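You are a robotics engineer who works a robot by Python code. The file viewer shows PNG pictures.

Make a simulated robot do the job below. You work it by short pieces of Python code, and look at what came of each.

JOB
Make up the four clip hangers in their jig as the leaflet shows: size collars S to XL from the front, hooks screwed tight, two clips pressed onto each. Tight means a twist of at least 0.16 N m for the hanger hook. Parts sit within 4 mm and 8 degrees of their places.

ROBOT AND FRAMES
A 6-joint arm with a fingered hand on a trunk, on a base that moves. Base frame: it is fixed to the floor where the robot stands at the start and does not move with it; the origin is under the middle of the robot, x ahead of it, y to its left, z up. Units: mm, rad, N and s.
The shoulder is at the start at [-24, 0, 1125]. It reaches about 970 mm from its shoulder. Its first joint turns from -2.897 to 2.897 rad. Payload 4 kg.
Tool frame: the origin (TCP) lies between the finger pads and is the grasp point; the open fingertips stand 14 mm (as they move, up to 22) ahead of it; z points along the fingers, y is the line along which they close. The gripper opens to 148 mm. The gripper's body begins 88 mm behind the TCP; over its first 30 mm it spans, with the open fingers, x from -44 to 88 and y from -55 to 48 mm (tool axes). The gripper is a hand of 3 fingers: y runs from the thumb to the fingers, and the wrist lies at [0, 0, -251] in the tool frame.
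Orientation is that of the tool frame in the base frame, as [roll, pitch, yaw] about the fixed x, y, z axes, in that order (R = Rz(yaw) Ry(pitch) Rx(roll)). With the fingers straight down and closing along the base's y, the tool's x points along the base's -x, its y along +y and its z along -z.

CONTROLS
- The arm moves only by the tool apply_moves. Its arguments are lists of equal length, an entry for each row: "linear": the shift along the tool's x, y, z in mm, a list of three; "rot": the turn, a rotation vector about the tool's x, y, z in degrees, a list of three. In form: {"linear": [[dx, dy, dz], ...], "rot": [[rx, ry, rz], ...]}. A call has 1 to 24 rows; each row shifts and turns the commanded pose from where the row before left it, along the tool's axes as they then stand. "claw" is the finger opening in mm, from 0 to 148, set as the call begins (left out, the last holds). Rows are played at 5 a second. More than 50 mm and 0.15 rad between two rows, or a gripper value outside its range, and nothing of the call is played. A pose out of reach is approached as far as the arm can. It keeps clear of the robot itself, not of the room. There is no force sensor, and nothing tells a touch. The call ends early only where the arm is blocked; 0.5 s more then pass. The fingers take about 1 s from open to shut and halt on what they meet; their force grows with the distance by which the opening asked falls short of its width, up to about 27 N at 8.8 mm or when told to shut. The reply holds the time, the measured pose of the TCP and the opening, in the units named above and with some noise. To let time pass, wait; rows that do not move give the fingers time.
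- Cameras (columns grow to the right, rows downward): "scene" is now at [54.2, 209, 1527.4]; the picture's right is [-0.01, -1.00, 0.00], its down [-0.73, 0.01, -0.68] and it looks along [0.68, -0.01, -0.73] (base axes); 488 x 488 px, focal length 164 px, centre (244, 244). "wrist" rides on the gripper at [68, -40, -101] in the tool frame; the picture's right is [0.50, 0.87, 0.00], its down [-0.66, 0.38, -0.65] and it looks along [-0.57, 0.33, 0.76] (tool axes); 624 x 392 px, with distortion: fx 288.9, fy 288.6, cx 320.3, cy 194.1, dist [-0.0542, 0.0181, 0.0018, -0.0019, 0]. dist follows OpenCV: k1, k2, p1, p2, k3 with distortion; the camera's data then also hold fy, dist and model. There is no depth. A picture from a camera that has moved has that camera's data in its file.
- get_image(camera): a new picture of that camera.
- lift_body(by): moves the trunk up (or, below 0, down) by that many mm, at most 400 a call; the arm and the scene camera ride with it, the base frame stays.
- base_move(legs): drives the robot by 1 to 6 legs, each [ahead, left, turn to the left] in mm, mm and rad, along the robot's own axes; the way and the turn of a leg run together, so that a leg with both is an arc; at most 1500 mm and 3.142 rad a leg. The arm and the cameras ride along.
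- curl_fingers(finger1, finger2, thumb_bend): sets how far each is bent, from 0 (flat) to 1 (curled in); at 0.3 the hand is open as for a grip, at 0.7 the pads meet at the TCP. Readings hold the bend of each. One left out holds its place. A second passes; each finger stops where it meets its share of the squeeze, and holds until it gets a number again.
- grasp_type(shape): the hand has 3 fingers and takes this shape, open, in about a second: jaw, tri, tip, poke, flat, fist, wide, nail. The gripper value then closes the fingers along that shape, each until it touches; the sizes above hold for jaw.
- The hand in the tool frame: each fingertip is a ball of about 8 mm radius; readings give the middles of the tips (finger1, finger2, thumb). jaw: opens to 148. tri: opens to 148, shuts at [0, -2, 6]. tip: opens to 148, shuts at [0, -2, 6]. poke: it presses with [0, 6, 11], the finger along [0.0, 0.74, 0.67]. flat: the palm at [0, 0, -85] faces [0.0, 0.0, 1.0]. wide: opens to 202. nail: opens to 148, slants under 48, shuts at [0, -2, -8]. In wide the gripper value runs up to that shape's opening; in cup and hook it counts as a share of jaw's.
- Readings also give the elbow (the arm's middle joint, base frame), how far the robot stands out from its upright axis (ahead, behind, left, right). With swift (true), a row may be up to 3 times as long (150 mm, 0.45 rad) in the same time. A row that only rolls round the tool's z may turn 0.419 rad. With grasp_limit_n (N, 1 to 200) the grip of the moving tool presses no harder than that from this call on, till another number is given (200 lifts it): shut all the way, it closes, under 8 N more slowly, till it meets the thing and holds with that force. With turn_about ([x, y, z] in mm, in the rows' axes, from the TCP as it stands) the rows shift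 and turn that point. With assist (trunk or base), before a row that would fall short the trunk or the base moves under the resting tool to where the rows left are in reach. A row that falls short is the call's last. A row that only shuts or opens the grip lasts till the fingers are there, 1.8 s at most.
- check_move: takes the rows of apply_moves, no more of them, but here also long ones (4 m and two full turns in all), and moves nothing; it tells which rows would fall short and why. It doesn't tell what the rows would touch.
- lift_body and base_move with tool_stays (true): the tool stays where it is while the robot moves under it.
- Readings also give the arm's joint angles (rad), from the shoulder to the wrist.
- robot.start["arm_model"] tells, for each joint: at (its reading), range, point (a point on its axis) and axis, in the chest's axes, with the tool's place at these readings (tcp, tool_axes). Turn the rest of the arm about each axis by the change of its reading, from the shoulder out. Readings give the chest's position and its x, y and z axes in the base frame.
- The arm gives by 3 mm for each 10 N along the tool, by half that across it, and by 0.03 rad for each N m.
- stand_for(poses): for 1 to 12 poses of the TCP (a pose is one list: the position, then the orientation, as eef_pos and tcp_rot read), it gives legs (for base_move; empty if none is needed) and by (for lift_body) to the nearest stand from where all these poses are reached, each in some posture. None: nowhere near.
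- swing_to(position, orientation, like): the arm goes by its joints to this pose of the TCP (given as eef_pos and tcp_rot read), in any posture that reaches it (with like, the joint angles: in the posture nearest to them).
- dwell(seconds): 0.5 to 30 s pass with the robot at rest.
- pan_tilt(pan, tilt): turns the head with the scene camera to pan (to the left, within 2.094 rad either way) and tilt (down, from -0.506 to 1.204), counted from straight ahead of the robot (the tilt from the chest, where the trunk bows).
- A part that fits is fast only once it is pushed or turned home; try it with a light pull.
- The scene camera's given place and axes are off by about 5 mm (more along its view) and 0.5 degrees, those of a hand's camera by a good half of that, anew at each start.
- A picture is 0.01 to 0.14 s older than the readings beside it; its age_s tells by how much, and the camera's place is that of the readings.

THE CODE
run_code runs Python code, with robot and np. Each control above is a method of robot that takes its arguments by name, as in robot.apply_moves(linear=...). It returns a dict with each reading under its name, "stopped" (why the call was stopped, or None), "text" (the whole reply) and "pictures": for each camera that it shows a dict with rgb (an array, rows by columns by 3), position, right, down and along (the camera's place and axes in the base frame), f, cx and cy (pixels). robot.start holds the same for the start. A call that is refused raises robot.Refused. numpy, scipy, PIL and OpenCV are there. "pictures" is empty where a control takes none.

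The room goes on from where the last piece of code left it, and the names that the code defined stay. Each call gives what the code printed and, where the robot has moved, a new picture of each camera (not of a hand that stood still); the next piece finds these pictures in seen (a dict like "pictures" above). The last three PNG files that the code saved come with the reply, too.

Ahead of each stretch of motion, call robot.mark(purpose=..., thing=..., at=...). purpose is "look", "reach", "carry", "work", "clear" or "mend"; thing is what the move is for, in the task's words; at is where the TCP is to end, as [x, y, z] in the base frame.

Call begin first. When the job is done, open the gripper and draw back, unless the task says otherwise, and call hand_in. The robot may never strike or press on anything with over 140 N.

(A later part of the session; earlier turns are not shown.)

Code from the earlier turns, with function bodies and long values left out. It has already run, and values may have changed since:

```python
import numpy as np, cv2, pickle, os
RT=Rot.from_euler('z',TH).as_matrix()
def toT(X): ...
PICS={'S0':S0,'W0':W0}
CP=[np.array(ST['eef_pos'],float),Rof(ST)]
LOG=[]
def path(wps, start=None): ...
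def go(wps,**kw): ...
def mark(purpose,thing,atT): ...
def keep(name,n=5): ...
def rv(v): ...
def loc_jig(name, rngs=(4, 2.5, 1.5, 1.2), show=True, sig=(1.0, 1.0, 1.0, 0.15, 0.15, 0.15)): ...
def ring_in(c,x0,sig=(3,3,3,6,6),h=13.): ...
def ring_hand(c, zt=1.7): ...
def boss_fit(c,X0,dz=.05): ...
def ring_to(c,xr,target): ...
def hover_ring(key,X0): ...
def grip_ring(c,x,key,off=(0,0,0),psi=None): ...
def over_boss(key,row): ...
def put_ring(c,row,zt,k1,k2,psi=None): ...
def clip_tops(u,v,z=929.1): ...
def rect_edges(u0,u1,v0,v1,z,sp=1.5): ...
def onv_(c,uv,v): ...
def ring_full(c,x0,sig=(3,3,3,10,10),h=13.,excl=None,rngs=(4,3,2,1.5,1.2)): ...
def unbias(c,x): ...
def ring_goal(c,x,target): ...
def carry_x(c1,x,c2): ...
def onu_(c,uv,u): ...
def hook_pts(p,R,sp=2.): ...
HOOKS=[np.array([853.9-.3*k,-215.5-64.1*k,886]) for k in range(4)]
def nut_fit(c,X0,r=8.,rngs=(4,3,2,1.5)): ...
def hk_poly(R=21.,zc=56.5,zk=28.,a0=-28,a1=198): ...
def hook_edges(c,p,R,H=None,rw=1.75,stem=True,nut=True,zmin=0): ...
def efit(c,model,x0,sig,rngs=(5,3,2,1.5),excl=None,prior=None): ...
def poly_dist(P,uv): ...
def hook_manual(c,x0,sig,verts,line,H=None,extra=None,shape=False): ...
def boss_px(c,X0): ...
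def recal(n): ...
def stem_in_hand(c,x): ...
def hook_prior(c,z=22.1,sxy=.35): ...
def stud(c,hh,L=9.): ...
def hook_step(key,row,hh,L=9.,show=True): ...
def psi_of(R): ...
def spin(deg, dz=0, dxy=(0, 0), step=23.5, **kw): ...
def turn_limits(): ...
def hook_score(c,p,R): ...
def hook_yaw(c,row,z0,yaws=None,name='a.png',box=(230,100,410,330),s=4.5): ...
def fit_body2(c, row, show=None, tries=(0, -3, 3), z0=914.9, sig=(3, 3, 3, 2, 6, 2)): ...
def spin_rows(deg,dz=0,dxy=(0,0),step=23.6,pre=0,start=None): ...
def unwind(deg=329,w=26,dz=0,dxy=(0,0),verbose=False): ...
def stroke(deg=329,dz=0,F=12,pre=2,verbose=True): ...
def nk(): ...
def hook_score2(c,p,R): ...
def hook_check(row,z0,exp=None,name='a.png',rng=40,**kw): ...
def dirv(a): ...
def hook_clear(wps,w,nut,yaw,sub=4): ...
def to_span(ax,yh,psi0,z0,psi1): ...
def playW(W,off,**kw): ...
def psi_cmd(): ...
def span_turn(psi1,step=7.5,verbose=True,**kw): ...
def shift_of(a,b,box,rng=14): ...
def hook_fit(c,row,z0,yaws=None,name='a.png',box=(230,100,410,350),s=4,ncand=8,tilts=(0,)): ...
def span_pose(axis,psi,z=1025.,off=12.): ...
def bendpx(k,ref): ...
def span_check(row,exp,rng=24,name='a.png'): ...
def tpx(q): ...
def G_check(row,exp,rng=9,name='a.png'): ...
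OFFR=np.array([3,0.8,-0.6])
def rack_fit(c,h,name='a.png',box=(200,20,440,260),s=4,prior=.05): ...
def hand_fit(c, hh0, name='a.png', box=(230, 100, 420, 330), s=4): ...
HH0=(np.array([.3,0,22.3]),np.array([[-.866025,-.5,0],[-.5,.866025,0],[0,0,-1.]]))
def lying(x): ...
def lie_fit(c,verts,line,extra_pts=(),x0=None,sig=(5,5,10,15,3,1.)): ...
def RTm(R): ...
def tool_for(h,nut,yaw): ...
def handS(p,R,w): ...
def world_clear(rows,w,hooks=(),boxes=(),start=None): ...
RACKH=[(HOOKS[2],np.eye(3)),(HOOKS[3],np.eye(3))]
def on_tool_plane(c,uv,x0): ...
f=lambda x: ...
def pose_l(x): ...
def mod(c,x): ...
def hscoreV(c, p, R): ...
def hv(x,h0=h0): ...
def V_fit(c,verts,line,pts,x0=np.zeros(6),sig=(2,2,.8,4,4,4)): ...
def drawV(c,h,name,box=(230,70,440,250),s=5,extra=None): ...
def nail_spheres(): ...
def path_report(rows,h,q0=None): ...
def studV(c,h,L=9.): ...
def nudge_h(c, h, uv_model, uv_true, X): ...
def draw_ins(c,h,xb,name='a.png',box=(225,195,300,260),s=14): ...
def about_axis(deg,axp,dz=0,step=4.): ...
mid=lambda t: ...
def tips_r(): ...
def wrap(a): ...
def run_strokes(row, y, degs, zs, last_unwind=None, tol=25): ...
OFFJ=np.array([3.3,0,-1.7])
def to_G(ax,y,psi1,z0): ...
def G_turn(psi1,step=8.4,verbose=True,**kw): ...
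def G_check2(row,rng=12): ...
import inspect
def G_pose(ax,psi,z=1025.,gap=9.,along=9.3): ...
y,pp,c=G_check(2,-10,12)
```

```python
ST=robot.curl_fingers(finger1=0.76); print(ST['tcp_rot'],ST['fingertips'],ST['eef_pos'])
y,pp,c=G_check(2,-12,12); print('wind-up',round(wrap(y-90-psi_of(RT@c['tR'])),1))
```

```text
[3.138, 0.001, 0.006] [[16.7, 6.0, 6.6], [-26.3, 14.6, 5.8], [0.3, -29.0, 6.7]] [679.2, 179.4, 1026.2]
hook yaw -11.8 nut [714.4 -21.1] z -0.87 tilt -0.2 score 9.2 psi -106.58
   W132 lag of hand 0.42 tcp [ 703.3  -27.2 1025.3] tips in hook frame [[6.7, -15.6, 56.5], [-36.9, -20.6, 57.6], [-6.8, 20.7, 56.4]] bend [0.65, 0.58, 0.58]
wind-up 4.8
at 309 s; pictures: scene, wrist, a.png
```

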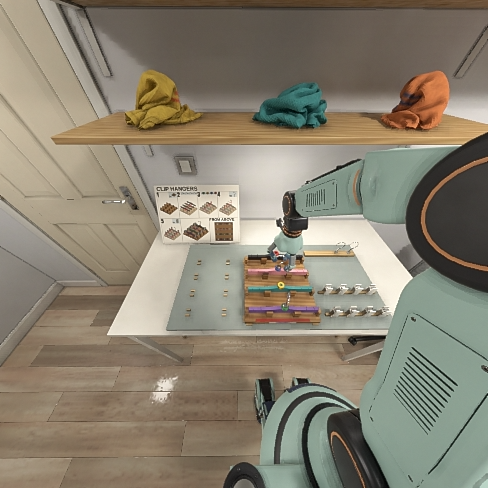

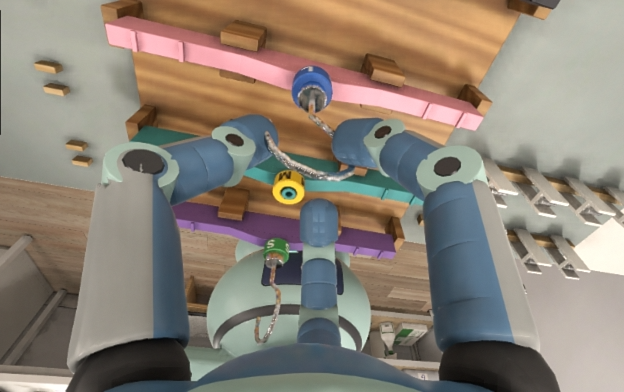

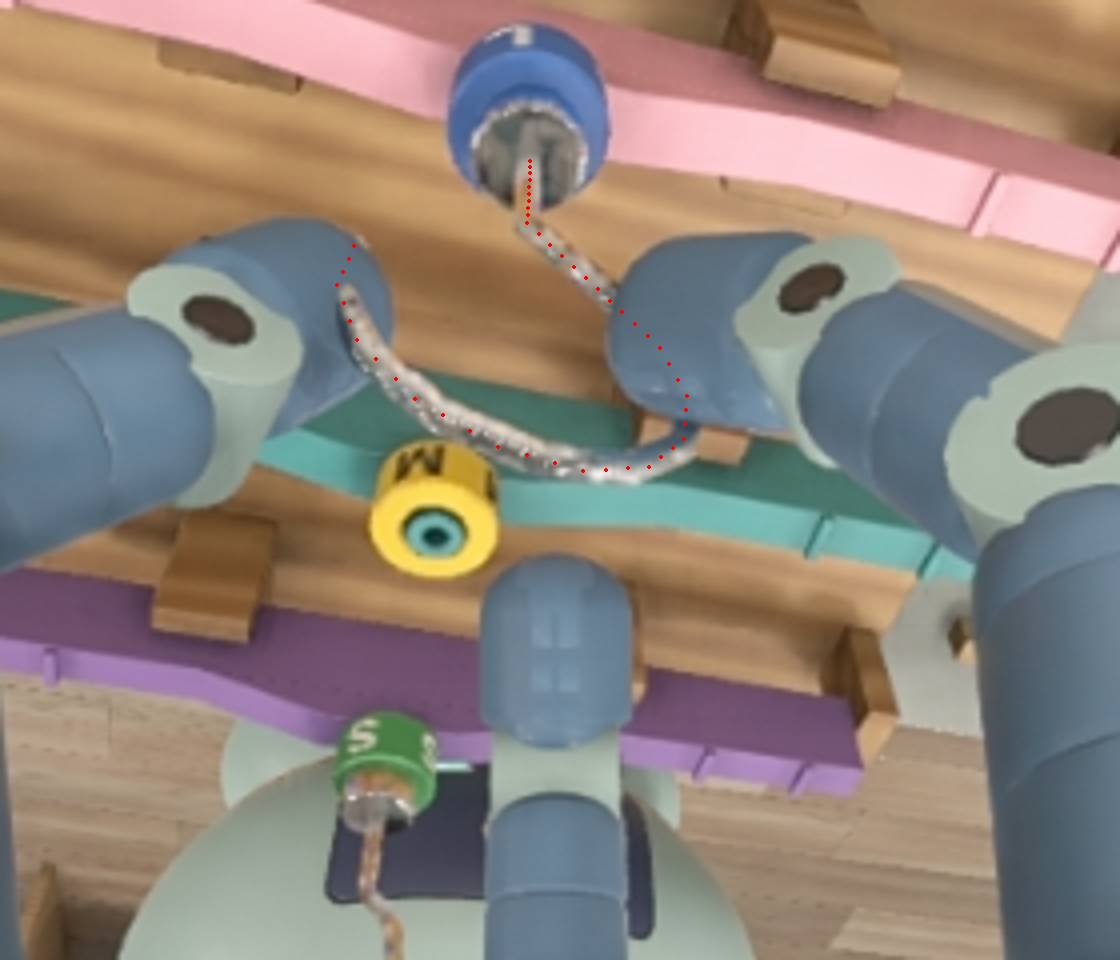

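```python
for i,(p,R,r,w) in enumerate(LOG):
    pT=toT(p)
    if i>=78 and i<135:
        e=toT(np.array(r['eef_pos']))
        print(i,r['clock'],np.round(pT,1),np.round(psi_of(R),1),'eef',np.round(e,1),'w',r['grip_width'],np.round([np.hypot(t[0],t[1]) for t in r['fingertips']],1))
print(HOOKS,RACKH,OFFR,HH0,OFFJ)
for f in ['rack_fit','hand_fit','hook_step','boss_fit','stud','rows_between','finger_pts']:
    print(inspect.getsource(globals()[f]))
```

```text
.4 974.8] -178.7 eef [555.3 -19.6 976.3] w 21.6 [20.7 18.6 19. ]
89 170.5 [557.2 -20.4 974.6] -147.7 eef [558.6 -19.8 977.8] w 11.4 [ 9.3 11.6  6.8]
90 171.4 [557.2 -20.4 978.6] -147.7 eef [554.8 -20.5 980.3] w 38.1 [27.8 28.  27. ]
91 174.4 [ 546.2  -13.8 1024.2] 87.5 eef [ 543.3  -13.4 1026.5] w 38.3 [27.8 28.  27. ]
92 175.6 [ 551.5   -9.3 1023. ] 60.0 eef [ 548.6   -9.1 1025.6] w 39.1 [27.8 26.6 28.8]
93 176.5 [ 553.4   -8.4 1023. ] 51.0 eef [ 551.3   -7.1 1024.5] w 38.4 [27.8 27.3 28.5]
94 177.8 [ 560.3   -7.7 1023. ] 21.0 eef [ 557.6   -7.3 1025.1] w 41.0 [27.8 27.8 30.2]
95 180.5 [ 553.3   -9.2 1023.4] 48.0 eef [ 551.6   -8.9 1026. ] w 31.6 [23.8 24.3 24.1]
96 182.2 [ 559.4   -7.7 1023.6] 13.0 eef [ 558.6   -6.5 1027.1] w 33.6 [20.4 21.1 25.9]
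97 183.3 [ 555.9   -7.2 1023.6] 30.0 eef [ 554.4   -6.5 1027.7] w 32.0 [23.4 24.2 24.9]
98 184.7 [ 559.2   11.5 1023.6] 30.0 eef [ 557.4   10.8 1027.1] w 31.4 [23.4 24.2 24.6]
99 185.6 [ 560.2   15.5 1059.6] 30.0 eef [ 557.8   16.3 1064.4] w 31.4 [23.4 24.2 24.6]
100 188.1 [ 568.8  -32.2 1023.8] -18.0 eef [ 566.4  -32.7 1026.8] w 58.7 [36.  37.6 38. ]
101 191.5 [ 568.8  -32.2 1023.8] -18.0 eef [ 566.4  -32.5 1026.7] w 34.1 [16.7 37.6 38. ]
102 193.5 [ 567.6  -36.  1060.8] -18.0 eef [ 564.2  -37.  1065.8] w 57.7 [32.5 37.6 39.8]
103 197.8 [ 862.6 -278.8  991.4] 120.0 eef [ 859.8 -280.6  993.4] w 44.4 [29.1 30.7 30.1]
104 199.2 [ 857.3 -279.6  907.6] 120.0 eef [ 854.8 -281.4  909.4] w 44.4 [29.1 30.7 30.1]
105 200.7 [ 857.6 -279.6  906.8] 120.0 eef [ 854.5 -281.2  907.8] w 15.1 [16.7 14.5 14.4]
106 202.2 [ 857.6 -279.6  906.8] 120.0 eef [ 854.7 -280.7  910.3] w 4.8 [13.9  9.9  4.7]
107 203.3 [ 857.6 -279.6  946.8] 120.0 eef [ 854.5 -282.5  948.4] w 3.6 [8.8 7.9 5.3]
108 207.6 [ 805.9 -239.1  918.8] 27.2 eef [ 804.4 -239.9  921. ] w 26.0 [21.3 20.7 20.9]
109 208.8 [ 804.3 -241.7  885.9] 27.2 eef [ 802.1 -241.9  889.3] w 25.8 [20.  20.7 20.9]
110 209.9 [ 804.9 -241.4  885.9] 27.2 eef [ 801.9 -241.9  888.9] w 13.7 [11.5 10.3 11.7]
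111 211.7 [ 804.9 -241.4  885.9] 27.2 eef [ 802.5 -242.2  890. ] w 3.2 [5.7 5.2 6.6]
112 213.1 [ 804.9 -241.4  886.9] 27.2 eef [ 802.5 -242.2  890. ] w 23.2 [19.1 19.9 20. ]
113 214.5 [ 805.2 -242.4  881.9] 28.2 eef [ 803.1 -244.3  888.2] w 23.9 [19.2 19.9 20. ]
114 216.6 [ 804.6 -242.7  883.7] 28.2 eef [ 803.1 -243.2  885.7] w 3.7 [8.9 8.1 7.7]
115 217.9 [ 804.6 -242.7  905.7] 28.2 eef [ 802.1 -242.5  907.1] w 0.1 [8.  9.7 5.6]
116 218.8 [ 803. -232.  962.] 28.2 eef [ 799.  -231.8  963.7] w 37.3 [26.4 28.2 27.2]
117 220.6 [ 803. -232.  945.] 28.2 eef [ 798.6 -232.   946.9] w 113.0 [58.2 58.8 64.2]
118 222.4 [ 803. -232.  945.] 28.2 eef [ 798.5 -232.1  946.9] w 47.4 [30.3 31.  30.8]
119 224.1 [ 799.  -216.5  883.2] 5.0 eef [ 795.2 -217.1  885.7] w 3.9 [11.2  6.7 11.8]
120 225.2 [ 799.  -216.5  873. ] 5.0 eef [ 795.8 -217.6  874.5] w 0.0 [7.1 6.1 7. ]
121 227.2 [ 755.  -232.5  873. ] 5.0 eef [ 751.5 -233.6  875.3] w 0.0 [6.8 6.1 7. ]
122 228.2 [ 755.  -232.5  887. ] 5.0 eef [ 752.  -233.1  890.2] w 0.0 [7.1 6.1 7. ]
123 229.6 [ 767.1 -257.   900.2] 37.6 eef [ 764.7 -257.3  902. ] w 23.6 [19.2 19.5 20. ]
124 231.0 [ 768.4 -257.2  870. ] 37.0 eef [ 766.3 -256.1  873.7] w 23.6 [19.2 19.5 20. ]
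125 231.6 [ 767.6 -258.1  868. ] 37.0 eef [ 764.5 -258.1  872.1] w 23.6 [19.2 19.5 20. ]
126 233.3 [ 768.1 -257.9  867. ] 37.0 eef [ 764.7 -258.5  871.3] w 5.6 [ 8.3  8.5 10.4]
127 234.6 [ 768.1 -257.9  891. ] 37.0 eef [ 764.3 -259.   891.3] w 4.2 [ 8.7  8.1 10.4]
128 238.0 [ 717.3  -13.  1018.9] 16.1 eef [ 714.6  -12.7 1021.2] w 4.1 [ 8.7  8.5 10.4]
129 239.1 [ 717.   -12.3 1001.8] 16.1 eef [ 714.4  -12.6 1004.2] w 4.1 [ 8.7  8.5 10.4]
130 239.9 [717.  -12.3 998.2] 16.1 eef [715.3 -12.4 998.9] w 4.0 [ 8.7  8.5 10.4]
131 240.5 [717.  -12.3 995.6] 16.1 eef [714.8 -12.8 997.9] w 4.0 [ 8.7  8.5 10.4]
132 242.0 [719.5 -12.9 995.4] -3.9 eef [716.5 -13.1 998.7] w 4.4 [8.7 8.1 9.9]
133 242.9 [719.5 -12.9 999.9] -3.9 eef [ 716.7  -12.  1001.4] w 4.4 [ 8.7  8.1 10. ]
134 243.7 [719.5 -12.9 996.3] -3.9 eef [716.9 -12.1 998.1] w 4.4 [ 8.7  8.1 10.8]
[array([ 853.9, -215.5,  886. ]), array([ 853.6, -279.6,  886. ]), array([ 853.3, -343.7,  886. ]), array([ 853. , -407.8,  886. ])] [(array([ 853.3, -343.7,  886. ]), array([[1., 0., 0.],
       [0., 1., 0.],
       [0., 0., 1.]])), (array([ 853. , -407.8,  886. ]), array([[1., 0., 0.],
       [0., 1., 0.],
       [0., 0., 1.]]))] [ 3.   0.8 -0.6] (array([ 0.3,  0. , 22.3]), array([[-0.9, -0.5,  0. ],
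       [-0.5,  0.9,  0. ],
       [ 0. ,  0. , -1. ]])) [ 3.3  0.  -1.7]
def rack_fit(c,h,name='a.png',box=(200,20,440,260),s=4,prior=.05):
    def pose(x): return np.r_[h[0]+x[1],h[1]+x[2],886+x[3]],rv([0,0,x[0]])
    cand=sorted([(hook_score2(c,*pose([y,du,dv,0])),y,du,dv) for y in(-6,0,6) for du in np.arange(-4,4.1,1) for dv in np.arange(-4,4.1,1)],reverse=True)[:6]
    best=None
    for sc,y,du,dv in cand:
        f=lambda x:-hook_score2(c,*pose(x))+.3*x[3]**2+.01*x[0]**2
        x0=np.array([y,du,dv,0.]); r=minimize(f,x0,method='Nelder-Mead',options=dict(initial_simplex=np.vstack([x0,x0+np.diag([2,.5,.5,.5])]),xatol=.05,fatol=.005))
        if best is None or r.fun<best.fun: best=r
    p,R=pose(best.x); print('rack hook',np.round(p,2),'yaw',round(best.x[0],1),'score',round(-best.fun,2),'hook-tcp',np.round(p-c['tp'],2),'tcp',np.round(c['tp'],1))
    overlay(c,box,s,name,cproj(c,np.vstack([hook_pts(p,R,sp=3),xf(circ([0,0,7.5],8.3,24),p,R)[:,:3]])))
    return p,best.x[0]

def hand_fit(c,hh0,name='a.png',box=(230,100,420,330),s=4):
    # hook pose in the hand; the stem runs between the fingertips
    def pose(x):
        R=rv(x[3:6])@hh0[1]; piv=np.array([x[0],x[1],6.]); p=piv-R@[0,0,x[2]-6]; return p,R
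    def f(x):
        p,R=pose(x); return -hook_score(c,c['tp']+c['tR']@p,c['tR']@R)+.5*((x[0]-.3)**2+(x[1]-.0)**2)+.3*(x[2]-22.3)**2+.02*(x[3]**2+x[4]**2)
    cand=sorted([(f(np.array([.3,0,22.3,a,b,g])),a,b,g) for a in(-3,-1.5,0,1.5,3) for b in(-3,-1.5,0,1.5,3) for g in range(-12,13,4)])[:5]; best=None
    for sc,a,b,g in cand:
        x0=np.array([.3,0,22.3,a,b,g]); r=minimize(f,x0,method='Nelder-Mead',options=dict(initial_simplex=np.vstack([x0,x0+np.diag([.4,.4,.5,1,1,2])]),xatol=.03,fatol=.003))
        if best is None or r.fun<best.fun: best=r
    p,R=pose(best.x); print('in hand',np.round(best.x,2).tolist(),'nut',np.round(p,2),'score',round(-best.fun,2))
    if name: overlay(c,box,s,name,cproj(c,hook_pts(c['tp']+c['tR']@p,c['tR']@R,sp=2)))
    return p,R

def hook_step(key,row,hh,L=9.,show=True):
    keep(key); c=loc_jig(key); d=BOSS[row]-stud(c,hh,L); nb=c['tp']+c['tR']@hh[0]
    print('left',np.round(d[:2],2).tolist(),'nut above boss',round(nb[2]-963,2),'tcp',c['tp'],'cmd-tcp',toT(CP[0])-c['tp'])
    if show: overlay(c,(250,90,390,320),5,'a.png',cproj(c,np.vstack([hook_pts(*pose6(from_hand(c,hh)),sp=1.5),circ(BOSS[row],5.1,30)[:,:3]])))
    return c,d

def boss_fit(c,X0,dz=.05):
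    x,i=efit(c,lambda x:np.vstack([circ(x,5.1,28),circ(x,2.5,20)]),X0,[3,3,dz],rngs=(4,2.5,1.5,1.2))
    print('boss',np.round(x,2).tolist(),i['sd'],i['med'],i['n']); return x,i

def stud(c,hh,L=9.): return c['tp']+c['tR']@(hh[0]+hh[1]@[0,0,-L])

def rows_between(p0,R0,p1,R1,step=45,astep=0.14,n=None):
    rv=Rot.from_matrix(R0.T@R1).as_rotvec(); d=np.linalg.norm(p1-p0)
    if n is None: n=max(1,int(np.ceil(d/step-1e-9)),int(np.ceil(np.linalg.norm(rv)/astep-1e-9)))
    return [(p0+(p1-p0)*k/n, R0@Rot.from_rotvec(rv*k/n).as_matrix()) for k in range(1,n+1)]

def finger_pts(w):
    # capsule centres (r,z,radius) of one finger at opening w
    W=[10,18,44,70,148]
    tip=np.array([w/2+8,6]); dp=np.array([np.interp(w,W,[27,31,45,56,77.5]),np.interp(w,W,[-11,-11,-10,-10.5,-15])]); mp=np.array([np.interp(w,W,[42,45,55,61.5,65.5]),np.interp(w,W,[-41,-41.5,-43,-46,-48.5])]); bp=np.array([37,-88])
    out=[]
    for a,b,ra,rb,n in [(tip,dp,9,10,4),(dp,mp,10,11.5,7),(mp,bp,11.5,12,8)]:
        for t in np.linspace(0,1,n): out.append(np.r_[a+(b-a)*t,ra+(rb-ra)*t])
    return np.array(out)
at 309 s; pictures: none, as the robot has not moved
```

```python
for i,(p,R,r,w) in enumerate(LOG):
    pT=toT(p)
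    if (i>=58 and i<80) or i>=135:
        e=toT(np.array(r['eef_pos']))
        print(i,r['clock'],np.round(pT,1).tolist(),np.round(psi_of(R),1),'eef',np.round(e,1).tolist(),'w',r['grip_width'],r['fingertips'])
```

```text
58 100.8 [794.4, -22.3, 962.5] -0.0 eef [792.2, -22.4, 964.1] w 18.7 [[16.4, 8.4, 5.0], [-15.6, 10.0, 5.8], [0.0, -14.1, 5.3]]
59 102.3 [794.4, -22.7, 961.8] -0.0 eef [791.1, -23.3, 962.5] w 44.8 [[25.7, 15.7, 5.9], [-26.3, 15.0, 6.0], [-0.1, -30.2, 6.0]]
60 106.4 [863.0, -215.0, 992.0] 120.0 eef [859.0, -216.1, 994.5] w 45.1 [[25.7, 15.7, 5.9], [-26.3, 15.0, 6.0], [-0.1, -30.2, 6.0]]
61 107.9 [859.1, -214.3, 905.8] 120.4 eef [856.3, -216.6, 906.4] w 45.1 [[25.7, 15.7, 5.9], [-26.3, 15.0, 6.0], [-0.1, -30.2, 6.0]]
62 110.0 [857.8, -215.6, 907.5] 120.4 eef [854.6, -215.8, 909.2] w 13.3 [[13.3, 6.9, 6.3], [-13.3, 8.4, 6.4], [0.4, -15.4, 5.7]]
63 111.3 [857.8, -215.6, 907.5] 120.4 eef [854.6, -215.8, 909.1] w 1.2 [[6.8, 3.8, 4.6], [-6.6, 3.8, 5.2], [0.2, -7.0, 5.3]]
64 112.5 [857.8, -215.6, 943.5] 120.4 eef [854.6, -216.4, 944.4] w 1.0 [[6.8, 3.8, 4.6], [-6.6, 3.8, 5.2], [1.4, -7.0, 5.7]]
65 115.0 [559.0, -21.0, 1014.0] 120.3 eef [555.7, -21.9, 1015.4] w 2.0 [[7.4, 2.8, 5.0], [-5.6, 3.4, 5.7], [-0.2, -6.8, 4.9]]
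66 115.8 [561.5, -19.0, 999.6] 120.3 eef [558.7, -17.6, 999.3] w 2.0 [[7.4, 2.8, 5.0], [-5.6, 3.4, 5.7], [0.2, -6.4, 5.2]]
67 116.5 [560.4, -20.8, 996.6] 120.3 eef [557.7, -20.9, 998.8] w 2.0 [[7.4, 2.8, 5.0], [-5.6, 3.4, 5.7], [0.2, -6.4, 5.2]]
68 117.7 [560.2, -20.7, 990.6] 120.3 eef [557.9, -20.6, 992.2] w 2.0 [[7.4, 2.8, 5.0], [-6.4, 3.2, 4.2], [0.4, -6.4, 4.5]]
69 118.8 [560.0, -20.3, 987.6] 120.3 eef [558.2, -20.3, 991.9] w 2.0 [[7.4, 2.8, 5.0], [-6.4, 3.2, 4.2], [0.4, -6.4, 4.5]]
70 120.4 [559.7, -20.2, 987.6] 0.3 eef [557.3, -20.0, 990.8] w 1.1 [[7.4, 2.8, 5.0], [-5.3, 3.7, 4.9], [0.4, -6.4, 4.5]]
71 122.1 [559.2, -20.2, 987.3] -147.7 eef [557.1, -20.2, 991.2] w 2.3 [[5.9, 3.6, 5.0], [-6.0, 3.6, 4.9], [0.1, -5.5, 4.0]]
72 123.2 [559.2, -20.2, 992.8] -147.7 eef [557.2, -19.8, 994.2] w 0.1 [[7.2, 5.0, 5.9], [-8.8, 0.2, 7.6], [0.3, -3.8, 6.5]]
73 124.1 [558.8, -20.3, 989.3] -147.7 eef [558.8, -20.5, 993.4] w 0.1 [[2.0, 4.3, 5.1], [-7.2, -1.8, 5.7], [-0.2, -4.1, 3.9]]
74 125.2 [558.8, -20.3, 989.3] -147.7 eef [556.9, -20.3, 991.9] w 31.3 [[20.1, 12.2, 6.3], [-20.6, 11.5, 5.5], [-0.1, -23.9, 5.5]]
75 128.5 [558.4, -20.3, 984.3] -178.7 eef [555.9, -18.7, 984.1] w 31.3 [[20.1, 12.2, 6.3], [-20.6, 11.5, 5.5], [-0.1, -23.9, 5.5]]
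76 129.4 [557.2, -20.0, 977.0] -178.7 eef [554.7, -19.5, 978.1] w 24.2 [[12.9, 7.7, 3.9], [-13.6, 7.6, 3.3], [-0.8, -17.2, 5.1]]
77 130.5 [557.2, -20.0, 977.0] -178.7 eef [554.9, -19.6, 977.9] w 14.0 [[11.1, 6.6, 5.7], [-12.5, 7.3, 6.3], [0.3, -13.9, 5.5]]
78 133.8 [557.2, -20.0, 976.4] -147.7 eef [555.1, -19.6, 977.8] w 12.9 [[11.2, 6.8, 5.0], [-12.8, 7.4, 6.0], [0.3, -13.9, 5.5]]
79 134.7 [557.2, -20.0, 982.4] -147.7 eef [554.8, -21.0, 983.9] w 12.8 [[10.0, 7.4, 4.8], [-14.0, 6.0, 5.9], [0.0, -13.9, 6.1]]
135 248.4 [717.0, -21.5, 1075.0] 30.0 eef [714.5, -21.6, 1077.8] w 21.9 [[15.9, 9.8, -8.4], [-16.1, 9.1, -8.3], [0.3, -18.9, -8.2]]
136 252.3 [716.6, -21.1, 988.4] 174.0 eef [713.2, -20.4, 991.1] w 62.2 [[34.1, 19.2, 6.1], [-33.0, 18.8, 6.3], [0.1, -38.7, 6.0]]
137 253.2 [718.2, -20.4, 976.8] 174.0 eef [715.1, -20.4, 978.7] w 26.5 [[17.4, 10.2, 5.8], [-17.6, 9.8, 5.8], [0.3, -21.5, 6.2]]
138 257.4 [718.2, -20.4, 975.9] -155.0 eef [715.4, -21.3, 977.2] w 12.9 [[12.3, 7.8, 4.4], [-11.0, 7.2, 5.9], [-0.2, -13.1, 5.3]]
139 261.5 [718.2, -20.4, 975.9] 174.0 eef [716.4, -20.2, 977.9] w 24.6 [[17.4, 9.6, 5.4], [-18.1, 9.9, 5.7], [0.0, -20.0, 6.7]]
140 265.8 [718.2, -20.4, 975.2] -155.0 eef [716.1, -18.8, 977.4] w 13.6 [[13.5, 6.7, 5.0], [-11.5, 6.5, 5.1], [-0.6, -13.3, 4.9]]
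141 269.9 [718.2, -20.4, 975.2] 174.0 eef [716.5, -19.0, 977.5] w 24.5 [[17.4, 10.6, 5.9], [-17.7, 10.0, 6.6], [0.4, -20.2, 6.5]]
142 274.2 [718.2, -20.4, 974.9] -155.0 eef [715.3, -21.1, 976.5] w 14.3 [[11.7, 6.8, 5.0], [-10.9, 5.0, 4.9], [0.0, -13.1, 5.6]]
143 278.3 [718.2, -20.4, 974.9] 174.0 eef [716.4, -21.0, 976.4] w 26.4 [[17.4, 10.2, 5.9], [-17.8, 10.6, 4.5], [0.1, -20.0, 5.1]]
144 282.6 [718.2, -20.4, 974.6] -155.0 eef [716.0, -21.4, 976.5] w 14.9 [[11.0, 6.7, 4.8], [-11.8, 6.8, 4.8], [0.5, -13.8, 5.0]]
145 285.7 [718.2, -20.4, 974.6] 45.0 eef [716.0, -20.6, 976.5] w 25.7 [[17.3, 10.1, 4.7], [-18.0, 9.6, 6.3], [0.4, -20.1, 5.5]]
146 288.8 [718.2, -20.4, 974.5] -155.0 eef [715.7, -20.2, 976.9] w 11.9 [[12.3, 5.8, 4.7], [-10.1, 7.0, 6.6], [-0.6, -12.8, 5.4]]
147 294.1 [713.0, -3.1, 1023.4] 135.4 eef [710.8, -3.8, 1024.6] w 58.4 [[32.1, 18.2, 5.8], [-32.2, 19.2, 5.8], [-0.1, -37.0, 5.1]]
148 298.5 [734.9, -23.6, 1023.3] 20.0 eef [732.9, -24.1, 1025.0] w 33.7 [[14.8, 7.9, 4.3], [-32.2, 19.2, 5.8], [0.2, -38.2, 6.2]]
149 300.0 [728.3, -34.7, 1023.3] -22.0 eef [724.4, -35.9, 1023.1] w 33.5 [[14.8, 7.9, 4.3], [-32.2, 19.2, 5.8], [0.2, -38.2, 6.2]]
150 302.1 [710.5, -37.2, 1023.3] -82.0 eef [707.9, -37.5, 1025.1] w 36.3 [[14.4, 12.1, 5.1], [-32.2, 19.2, 5.8], [0.2, -36.8, 5.8]]
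151 303.6 [712.5, -32.9, 1023.3] -65.0 eef [710.4, -33.2, 1025.2] w 45.1 [[29.6, 17.3, 6.4], [-26.3, 14.6, 5.8], [0.1, -29.8, 6.5]]
152 305.9 [709.6, -31.0, 1023.3] -82.0 eef [705.8, -31.6, 1025.8] w 27.8 [[17.5, 8.9, 8.3], [-26.3, 14.6, 5.8], [-0.1, -29.4, 6.5]]
153 307.0 [706.9, -28.3, 1023.3] -99.0 eef [704.9, -29.3, 1025.0] w 26.8 [[19.0, 8.0, 7.4], [-26.3, 14.6, 5.8], [0.8, -30.2, 5.9]]
154 307.9 [705.9, -26.8, 1023.3] -107.0 eef [701.7, -26.9, 1026.5] w 27.7 [[20.0, 8.6, 8.5], [-26.3, 14.6, 5.8], [0.3, -29.0, 6.7]]
at 309 s; pictures: none, as the robot has not moved
```

```python
PLACED={0:(np.array([555.4,-19.1,963.]),rv([0,0,72])),2:(np.array([714.5,-20.7,963.]),rv([0,0,-9]))}
p0=toT(CP[0]); h=HOOKS[2]; hov=np.r_[h[0]+6+3,h[1]+.8,991.4]
p1=p0-3.5*dirv(-107+90)
w1=[(p0,CP[1],10,1),(p1+[0,0,6],-104,10,1),(p1+[0,0,42],-100,20,2)]
a=p1+[0,0,42]; b=np.array([775,-200,1060.])
w2=[(a+(b-a)*.5+[0,0,3],-40,45),(b,25,45),(hov+[-12,30,38],90,45),(hov,120,45)]
rows=path(w1+w2); print(len(rows),world_clear(rows[2:],44,list(PLACED.values())+RACKH))
mark('clear','L hook',a); go(w1,claw=44,verbose=False)
mark('reach','third hook in the rack',np.r_[h[:2],910]); go(w2)
k=nk(); c=loc_jig(k,show=False); hp,hy=rack_fit(c,h)
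```

```text
34 [ 4. 99.]
t=315.3 cmd [ 833.6 -287.8 1036.2] [75.56, 0.0, 0.0] | eef [ 829.1 -288.8 1038.2] [75.5, -0.09, 0.35]
   w 44.7 tips [[26.3, 15.8, 6.3], [-25.1, 16.3, 6.4], [0.7, -29.8, 6.2]] q [0.36, 0.602, 0.0, 1.22, 0.056, 1.201, -1.693] stopped None
t=316.8 cmd [ 862.3 -342.9  991.4] [120.0, 0.0, 0.0] | eef [ 858.1 -345.8  994. ] [119.96, 0.03, 0.06]
   w 44.7 tips [[26.3, 15.8, 6.3], [-25.1, 16.3, 6.4], [0.7, -29.8, 6.2]] q [0.421, 0.794, 0.0, 0.995, 0.061, 1.232, -2.531] stopped None
rack hook [ 853.5 -342.8  885.9] yaw 0.3 score 7.97 hook-tcp [  -5.    -0.8 -107. ] tcp [ 858.5 -341.9  992.9]
at 317 s; pictures: scene, wrist, a.png
```

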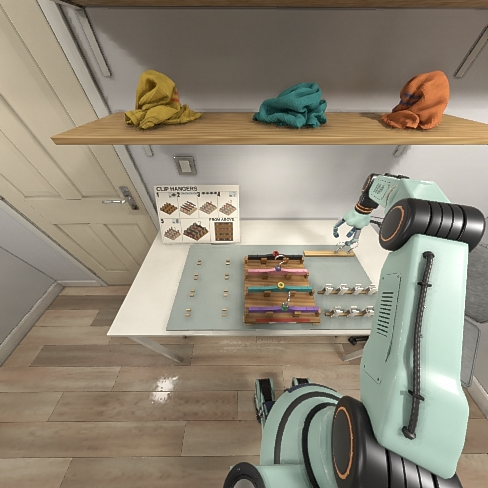

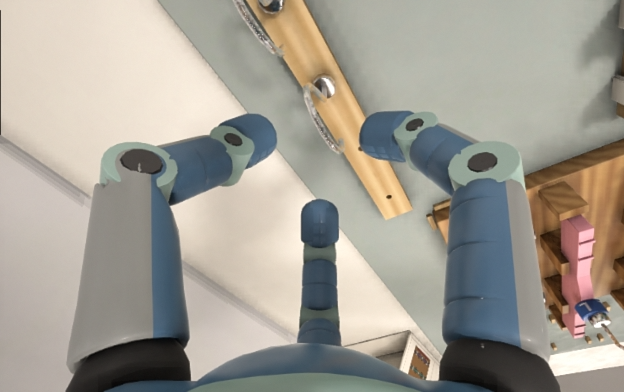

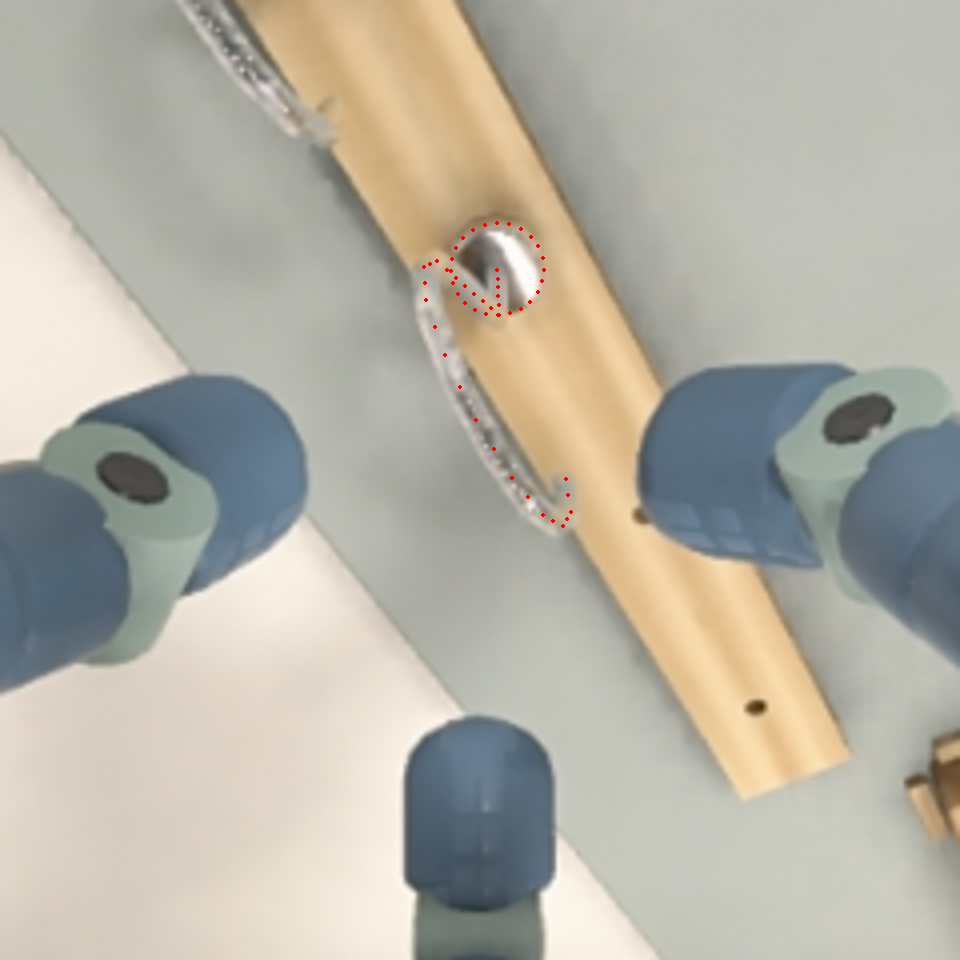

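```python
p0=toT(CP[0]); tgt=np.array([857.3,-343.7,908.5])
W=[(np.r_[p0[0],tgt[1],935],120,30),(np.r_[tgt[0]+2,tgt[1],918],120,20),(tgt,120,10)]
off=np.array([3.8,0,-1.6])
print(hook_clear([(p0-off,120)]+[(w[0]-off,120) for w in W],44,[853.5,-343.7,886],0,8), world_clear(path(W),44,[RACKH[1]]))
go(W); k=nk(); c=loc_jig(k,show=False); hp,hy=rack_fit(c,h,box=(230,90,430,330))
```

```text
[np.float64(10.0), np.float64(10.7), np.float64(14.3)] [16.9 99. ]
t=317.9 cmd [ 857.3 -343.7  908.5] [120.0, 0.0, 0.0] | eef [ 852.7 -344.5  908.6] [119.67, 0.1, 0.16]
   w 44.7 tips [[26.3, 15.8, 6.3], [-25.1, 16.3, 6.4], [0.7, -29.8, 6.2]] q [0.419, 0.871, 0.0, 1.094, 0.066, 1.052, -2.536] stopped None
rack hook [ 854.1 -343.7  885.5] yaw -0.6 score 9.25 hook-tcp [  0.7  -1.  -23.6] tcp [ 853.4 -342.7  909.1]
at 318 s; pictures: scene, wrist, a.png
```

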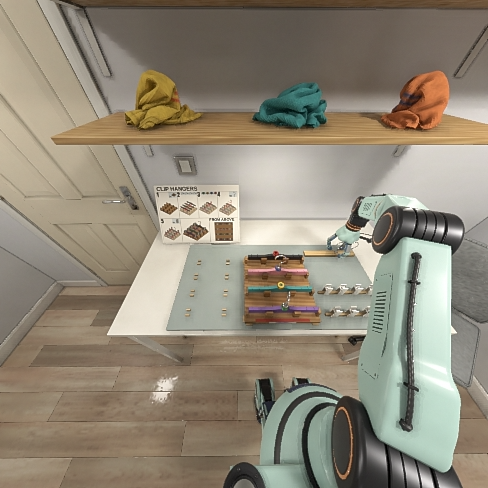

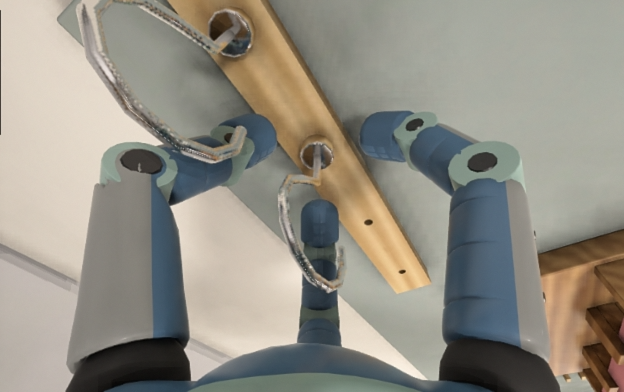

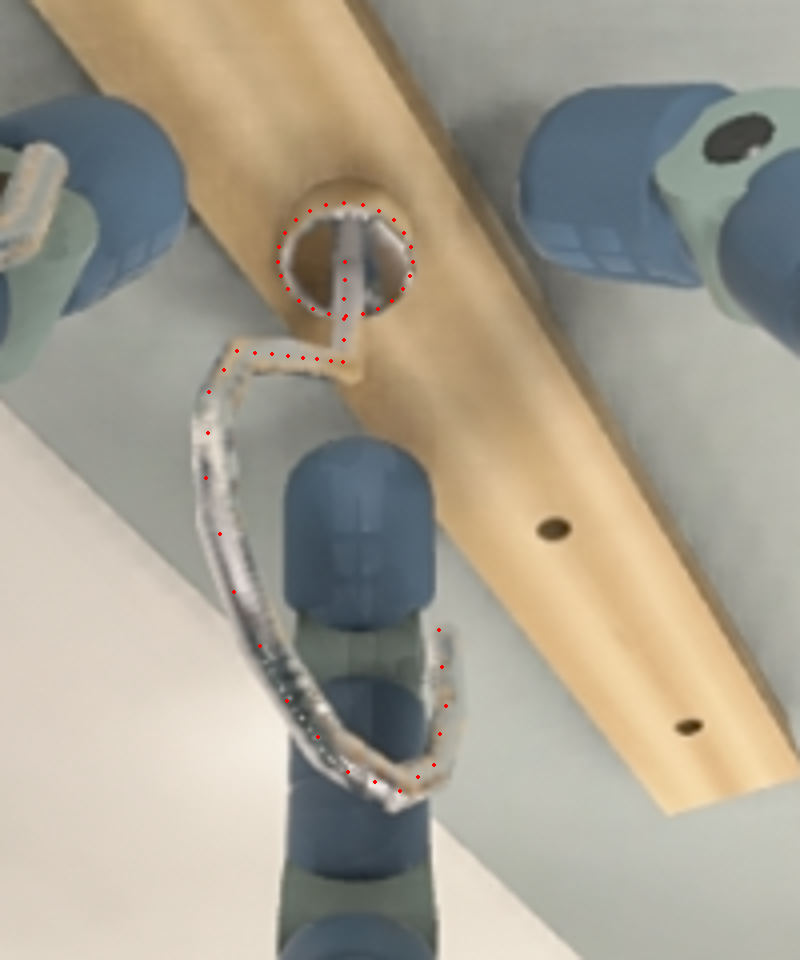

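```python
p0=toT(CP[0]); t2=p0+[.6,-.5,1.3]
go([(t2,120,10,3)],claw=14)
go([(t2,120,10,5)],claw=0,grasp_limit_n=12)
print(tips_r())
k=nk(); c=loc_jig(k,show=False); hh=hand_fit(c,HH0)
```

```text
t=319.8 cmd [ 857.9 -344.2  909.8] [120.0, 0.0, 0.0] | eef [ 853.6 -344.1  912.6] [119.67, 0.17, 0.06]
   w 14.3 tips [[6.9, 3.9, 1.4], [-6.8, 3.5, 1.9], [0.5, -11.3, 2.9]] q [0.419, 0.871, 0.0, 1.091, 0.065, 1.058, -2.536] stopped None
t=321.1 cmd [ 857.9 -344.2  909.8] [120.0, 0.0, 0.0] | eef [ 853.6 -344.1  912.5] [119.67, 0.17, 0.06]
   w 11.0 tips [[6.6, 4.0, 2.2], [-5.2, 3.1, 2.8], [0.3, -9.0, 4.1]] q [0.419, 0.871, 0.0, 1.091, 0.065, 1.058, -2.536] stopped None
[7.7 6.1 9. ]
in hand [0.19, -0.03, 23.01, -2.79, 0.11, 7.2] nut [ 0.2  0.8 23. ] score 7.69
at 321 s; pictures: scene, wrist, a.png
```

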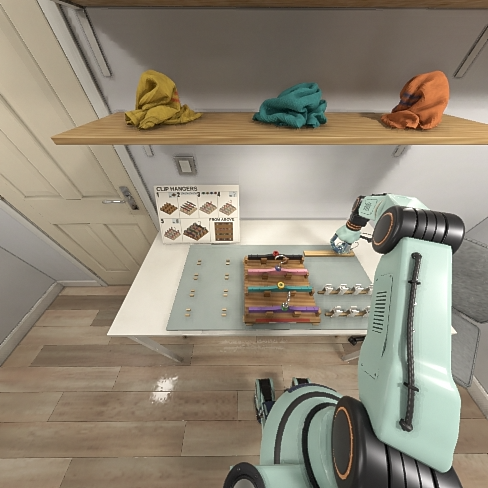

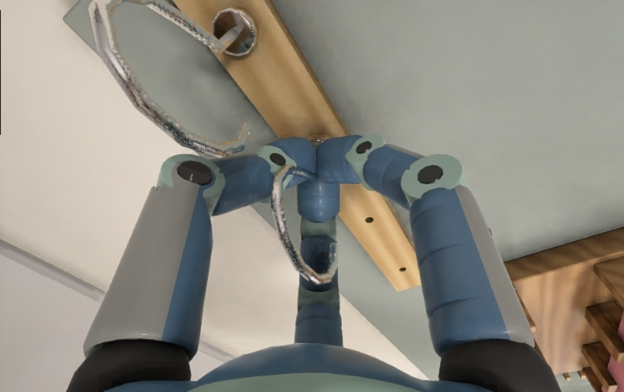

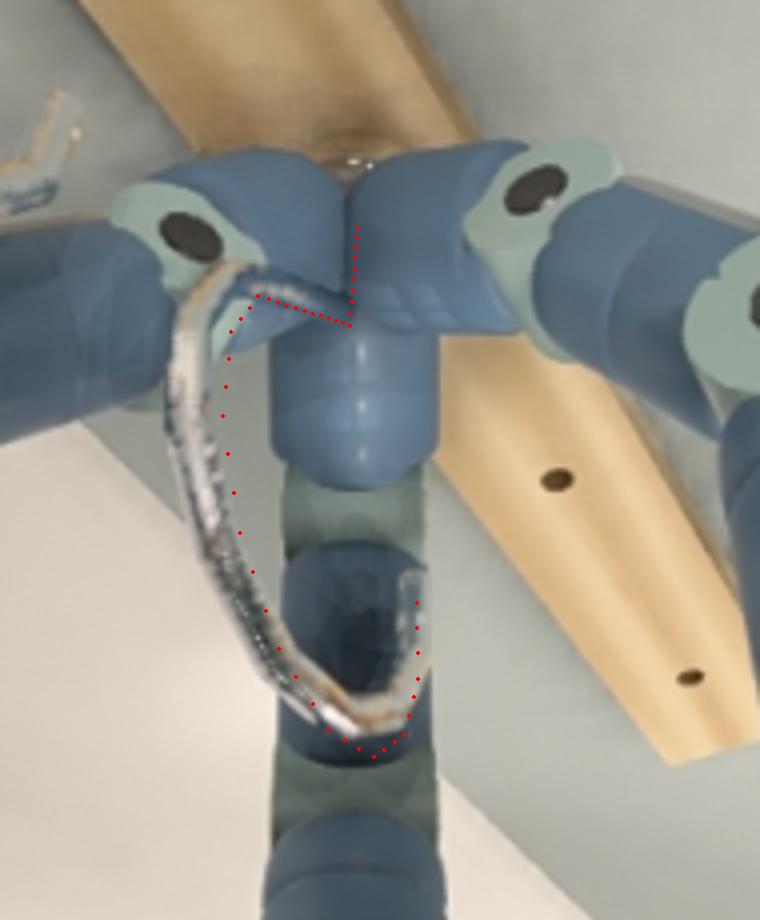

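```python
print(ST['text'][:900])
for i in (61,62,63,104,105,106,len(LOG)-3,len(LOG)-2,len(LOG)-1):
    r=LOG[i][2]; print(i,r['shape'],r.get('bend'),r['grip_width'],r['fingertips'],np.round(toT(np.array(r['eef_pos'])),1))
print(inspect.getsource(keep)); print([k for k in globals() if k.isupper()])
```

```text
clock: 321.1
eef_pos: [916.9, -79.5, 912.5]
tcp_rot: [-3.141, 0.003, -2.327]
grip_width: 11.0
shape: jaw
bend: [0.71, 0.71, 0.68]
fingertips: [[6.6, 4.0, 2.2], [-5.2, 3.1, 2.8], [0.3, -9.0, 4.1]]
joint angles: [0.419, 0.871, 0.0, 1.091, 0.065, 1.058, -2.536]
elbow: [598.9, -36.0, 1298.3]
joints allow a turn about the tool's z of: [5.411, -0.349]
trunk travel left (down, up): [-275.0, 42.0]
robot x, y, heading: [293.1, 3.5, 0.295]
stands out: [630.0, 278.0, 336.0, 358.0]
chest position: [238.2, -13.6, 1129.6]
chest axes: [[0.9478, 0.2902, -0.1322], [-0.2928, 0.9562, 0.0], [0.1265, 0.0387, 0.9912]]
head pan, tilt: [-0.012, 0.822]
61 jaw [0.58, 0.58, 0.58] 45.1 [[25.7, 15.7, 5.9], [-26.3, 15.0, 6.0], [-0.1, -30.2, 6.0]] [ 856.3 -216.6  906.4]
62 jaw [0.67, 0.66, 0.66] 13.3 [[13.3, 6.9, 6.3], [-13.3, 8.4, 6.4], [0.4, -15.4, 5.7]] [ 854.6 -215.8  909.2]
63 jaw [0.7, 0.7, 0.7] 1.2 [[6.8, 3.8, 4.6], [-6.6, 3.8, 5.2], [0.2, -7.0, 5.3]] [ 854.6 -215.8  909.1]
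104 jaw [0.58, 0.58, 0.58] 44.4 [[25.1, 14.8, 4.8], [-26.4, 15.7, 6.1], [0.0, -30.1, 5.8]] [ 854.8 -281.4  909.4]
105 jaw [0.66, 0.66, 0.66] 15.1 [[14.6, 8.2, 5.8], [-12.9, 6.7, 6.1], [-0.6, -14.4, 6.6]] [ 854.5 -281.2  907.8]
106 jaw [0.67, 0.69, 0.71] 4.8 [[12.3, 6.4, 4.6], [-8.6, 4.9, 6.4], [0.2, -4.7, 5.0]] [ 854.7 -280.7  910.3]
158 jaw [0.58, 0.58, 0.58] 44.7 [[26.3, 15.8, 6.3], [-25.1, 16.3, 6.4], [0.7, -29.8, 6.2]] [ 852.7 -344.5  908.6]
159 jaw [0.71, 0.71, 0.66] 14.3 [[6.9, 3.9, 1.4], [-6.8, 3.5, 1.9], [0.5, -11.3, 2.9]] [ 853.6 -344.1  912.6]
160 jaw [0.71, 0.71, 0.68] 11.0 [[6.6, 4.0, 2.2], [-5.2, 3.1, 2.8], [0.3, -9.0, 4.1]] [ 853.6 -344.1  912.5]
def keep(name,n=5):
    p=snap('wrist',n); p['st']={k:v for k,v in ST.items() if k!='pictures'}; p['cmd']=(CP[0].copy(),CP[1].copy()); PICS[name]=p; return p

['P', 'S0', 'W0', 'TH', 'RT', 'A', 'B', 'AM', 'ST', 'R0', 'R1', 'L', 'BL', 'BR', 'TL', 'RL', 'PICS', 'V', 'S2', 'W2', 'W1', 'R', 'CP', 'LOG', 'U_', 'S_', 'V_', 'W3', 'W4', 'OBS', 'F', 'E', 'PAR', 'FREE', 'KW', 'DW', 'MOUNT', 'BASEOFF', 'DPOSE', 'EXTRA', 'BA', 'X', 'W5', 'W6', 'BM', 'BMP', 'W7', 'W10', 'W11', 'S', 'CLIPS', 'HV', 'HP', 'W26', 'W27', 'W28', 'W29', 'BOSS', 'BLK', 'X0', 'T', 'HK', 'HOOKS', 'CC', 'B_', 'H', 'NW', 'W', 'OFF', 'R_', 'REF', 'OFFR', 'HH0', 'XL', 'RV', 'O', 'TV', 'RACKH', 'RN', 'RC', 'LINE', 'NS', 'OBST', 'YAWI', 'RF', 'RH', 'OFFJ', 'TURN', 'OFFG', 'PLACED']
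at 321 s; pictures: none, as the robot has not moved
```

```python
from PIL import Image
ks=[(k,v['st']['clock']) for k,v in PICS.items() if 'st' in v and 109<v['st']['clock']<113]; print(ks)
k0=[k for k,t in ks if abs(t-111.3)<.3]; k0=k0[0] if k0 else ks[-1][0]
def big(k,box=(200,100,440,330),s=4):
    im=Image.fromarray(np.clip(PICS[k]['rgb'],0,255).astype(np.uint8)).crop(box); return np.array(im.resize((im.width*s//1,im.height*s//1),Image.BICUBIC))
Image.fromarray(np.hstack([big(k0,s=3),big(k,s=3)])).save('b.png')
hp,hy=rack_fit(c,h,box=(230,90,430,330))
```

```text
[('W51', 110.0), ('W52', 111.3), ('W53', 112.5)]
rack hook [ 856.3 -346.3  886. ] yaw -3.3 score 5.94 hook-tcp [  2.1  -3.  -25.7] tcp [ 854.1 -343.4  911.7]
at 321 s; pictures: b.png, a.png
```

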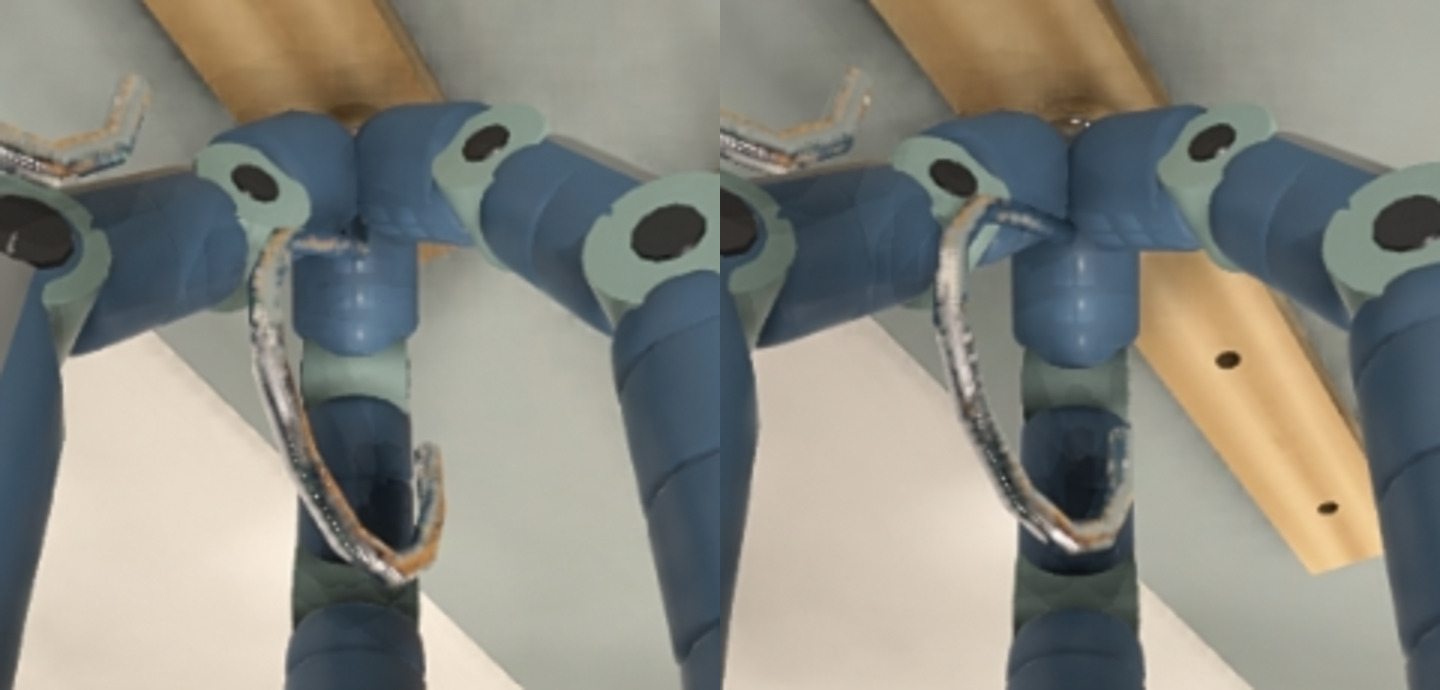

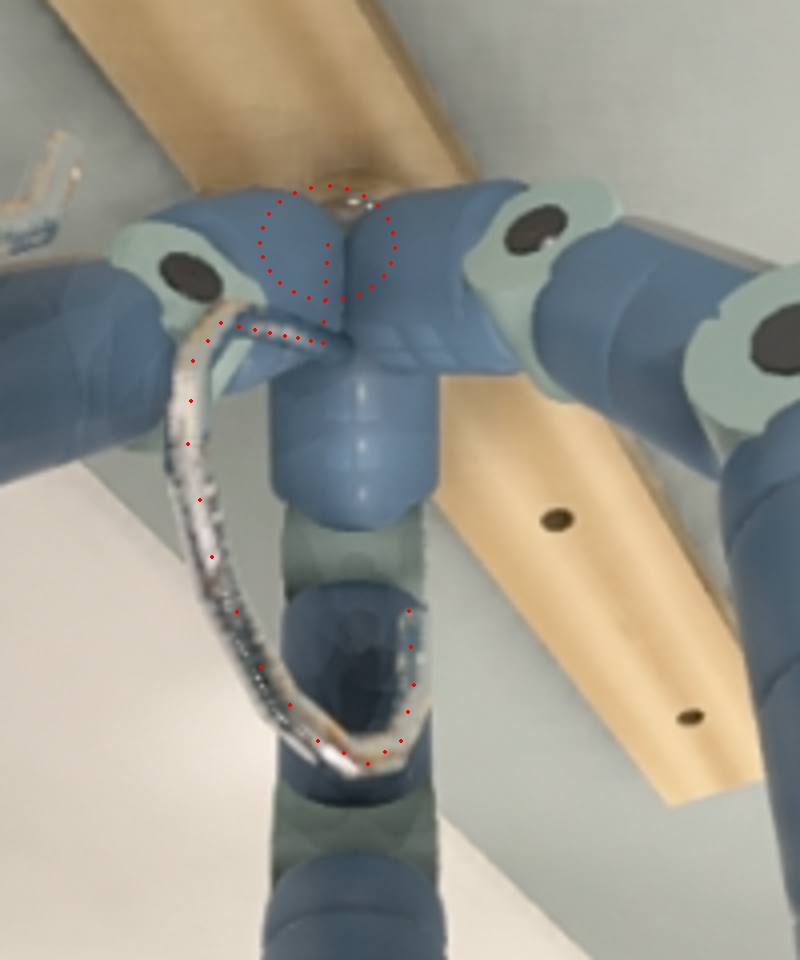

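```python
mark('mend','take the third hook evenly on its stem',np.r_[h[:2],909.5])
t2=toT(CP[0]); t3=t2+[0,0,-2.4]
go([(t2,120,10,1),(t3,120,10,2)],claw=26); print(tips_r(),ST['bend'])
k=nk(); c=loc_jig(k,show=False); hp,hy=rack_fit(c,h,box=(230,90,430,330))
```

```text
t=322.7 cmd [ 857.9 -344.2  907.4] [120.0, 0.0, 0.0] | eef [ 854.  -345.4  909.4] [119.67, 0.17, 0.06]
   w 26.0 tips [[17.7, 10.0, 5.0], [-18.2, 10.0, 4.9], [0.0, -21.1, 6.1]] q [0.419, 0.874, 0.0, 1.091, 0.066, 1.054, -2.536] stopped None
[20.3 20.8 21.1] [0.63, 0.64, 0.63]
rack hook [ 857.  -339.3  885.8] yaw -4.4 score 3.66 hook-tcp [  2.6   6.  -23.8] tcp [ 854.4 -345.2  909.6]
at 323 s; pictures: scene, wrist, a.png
```

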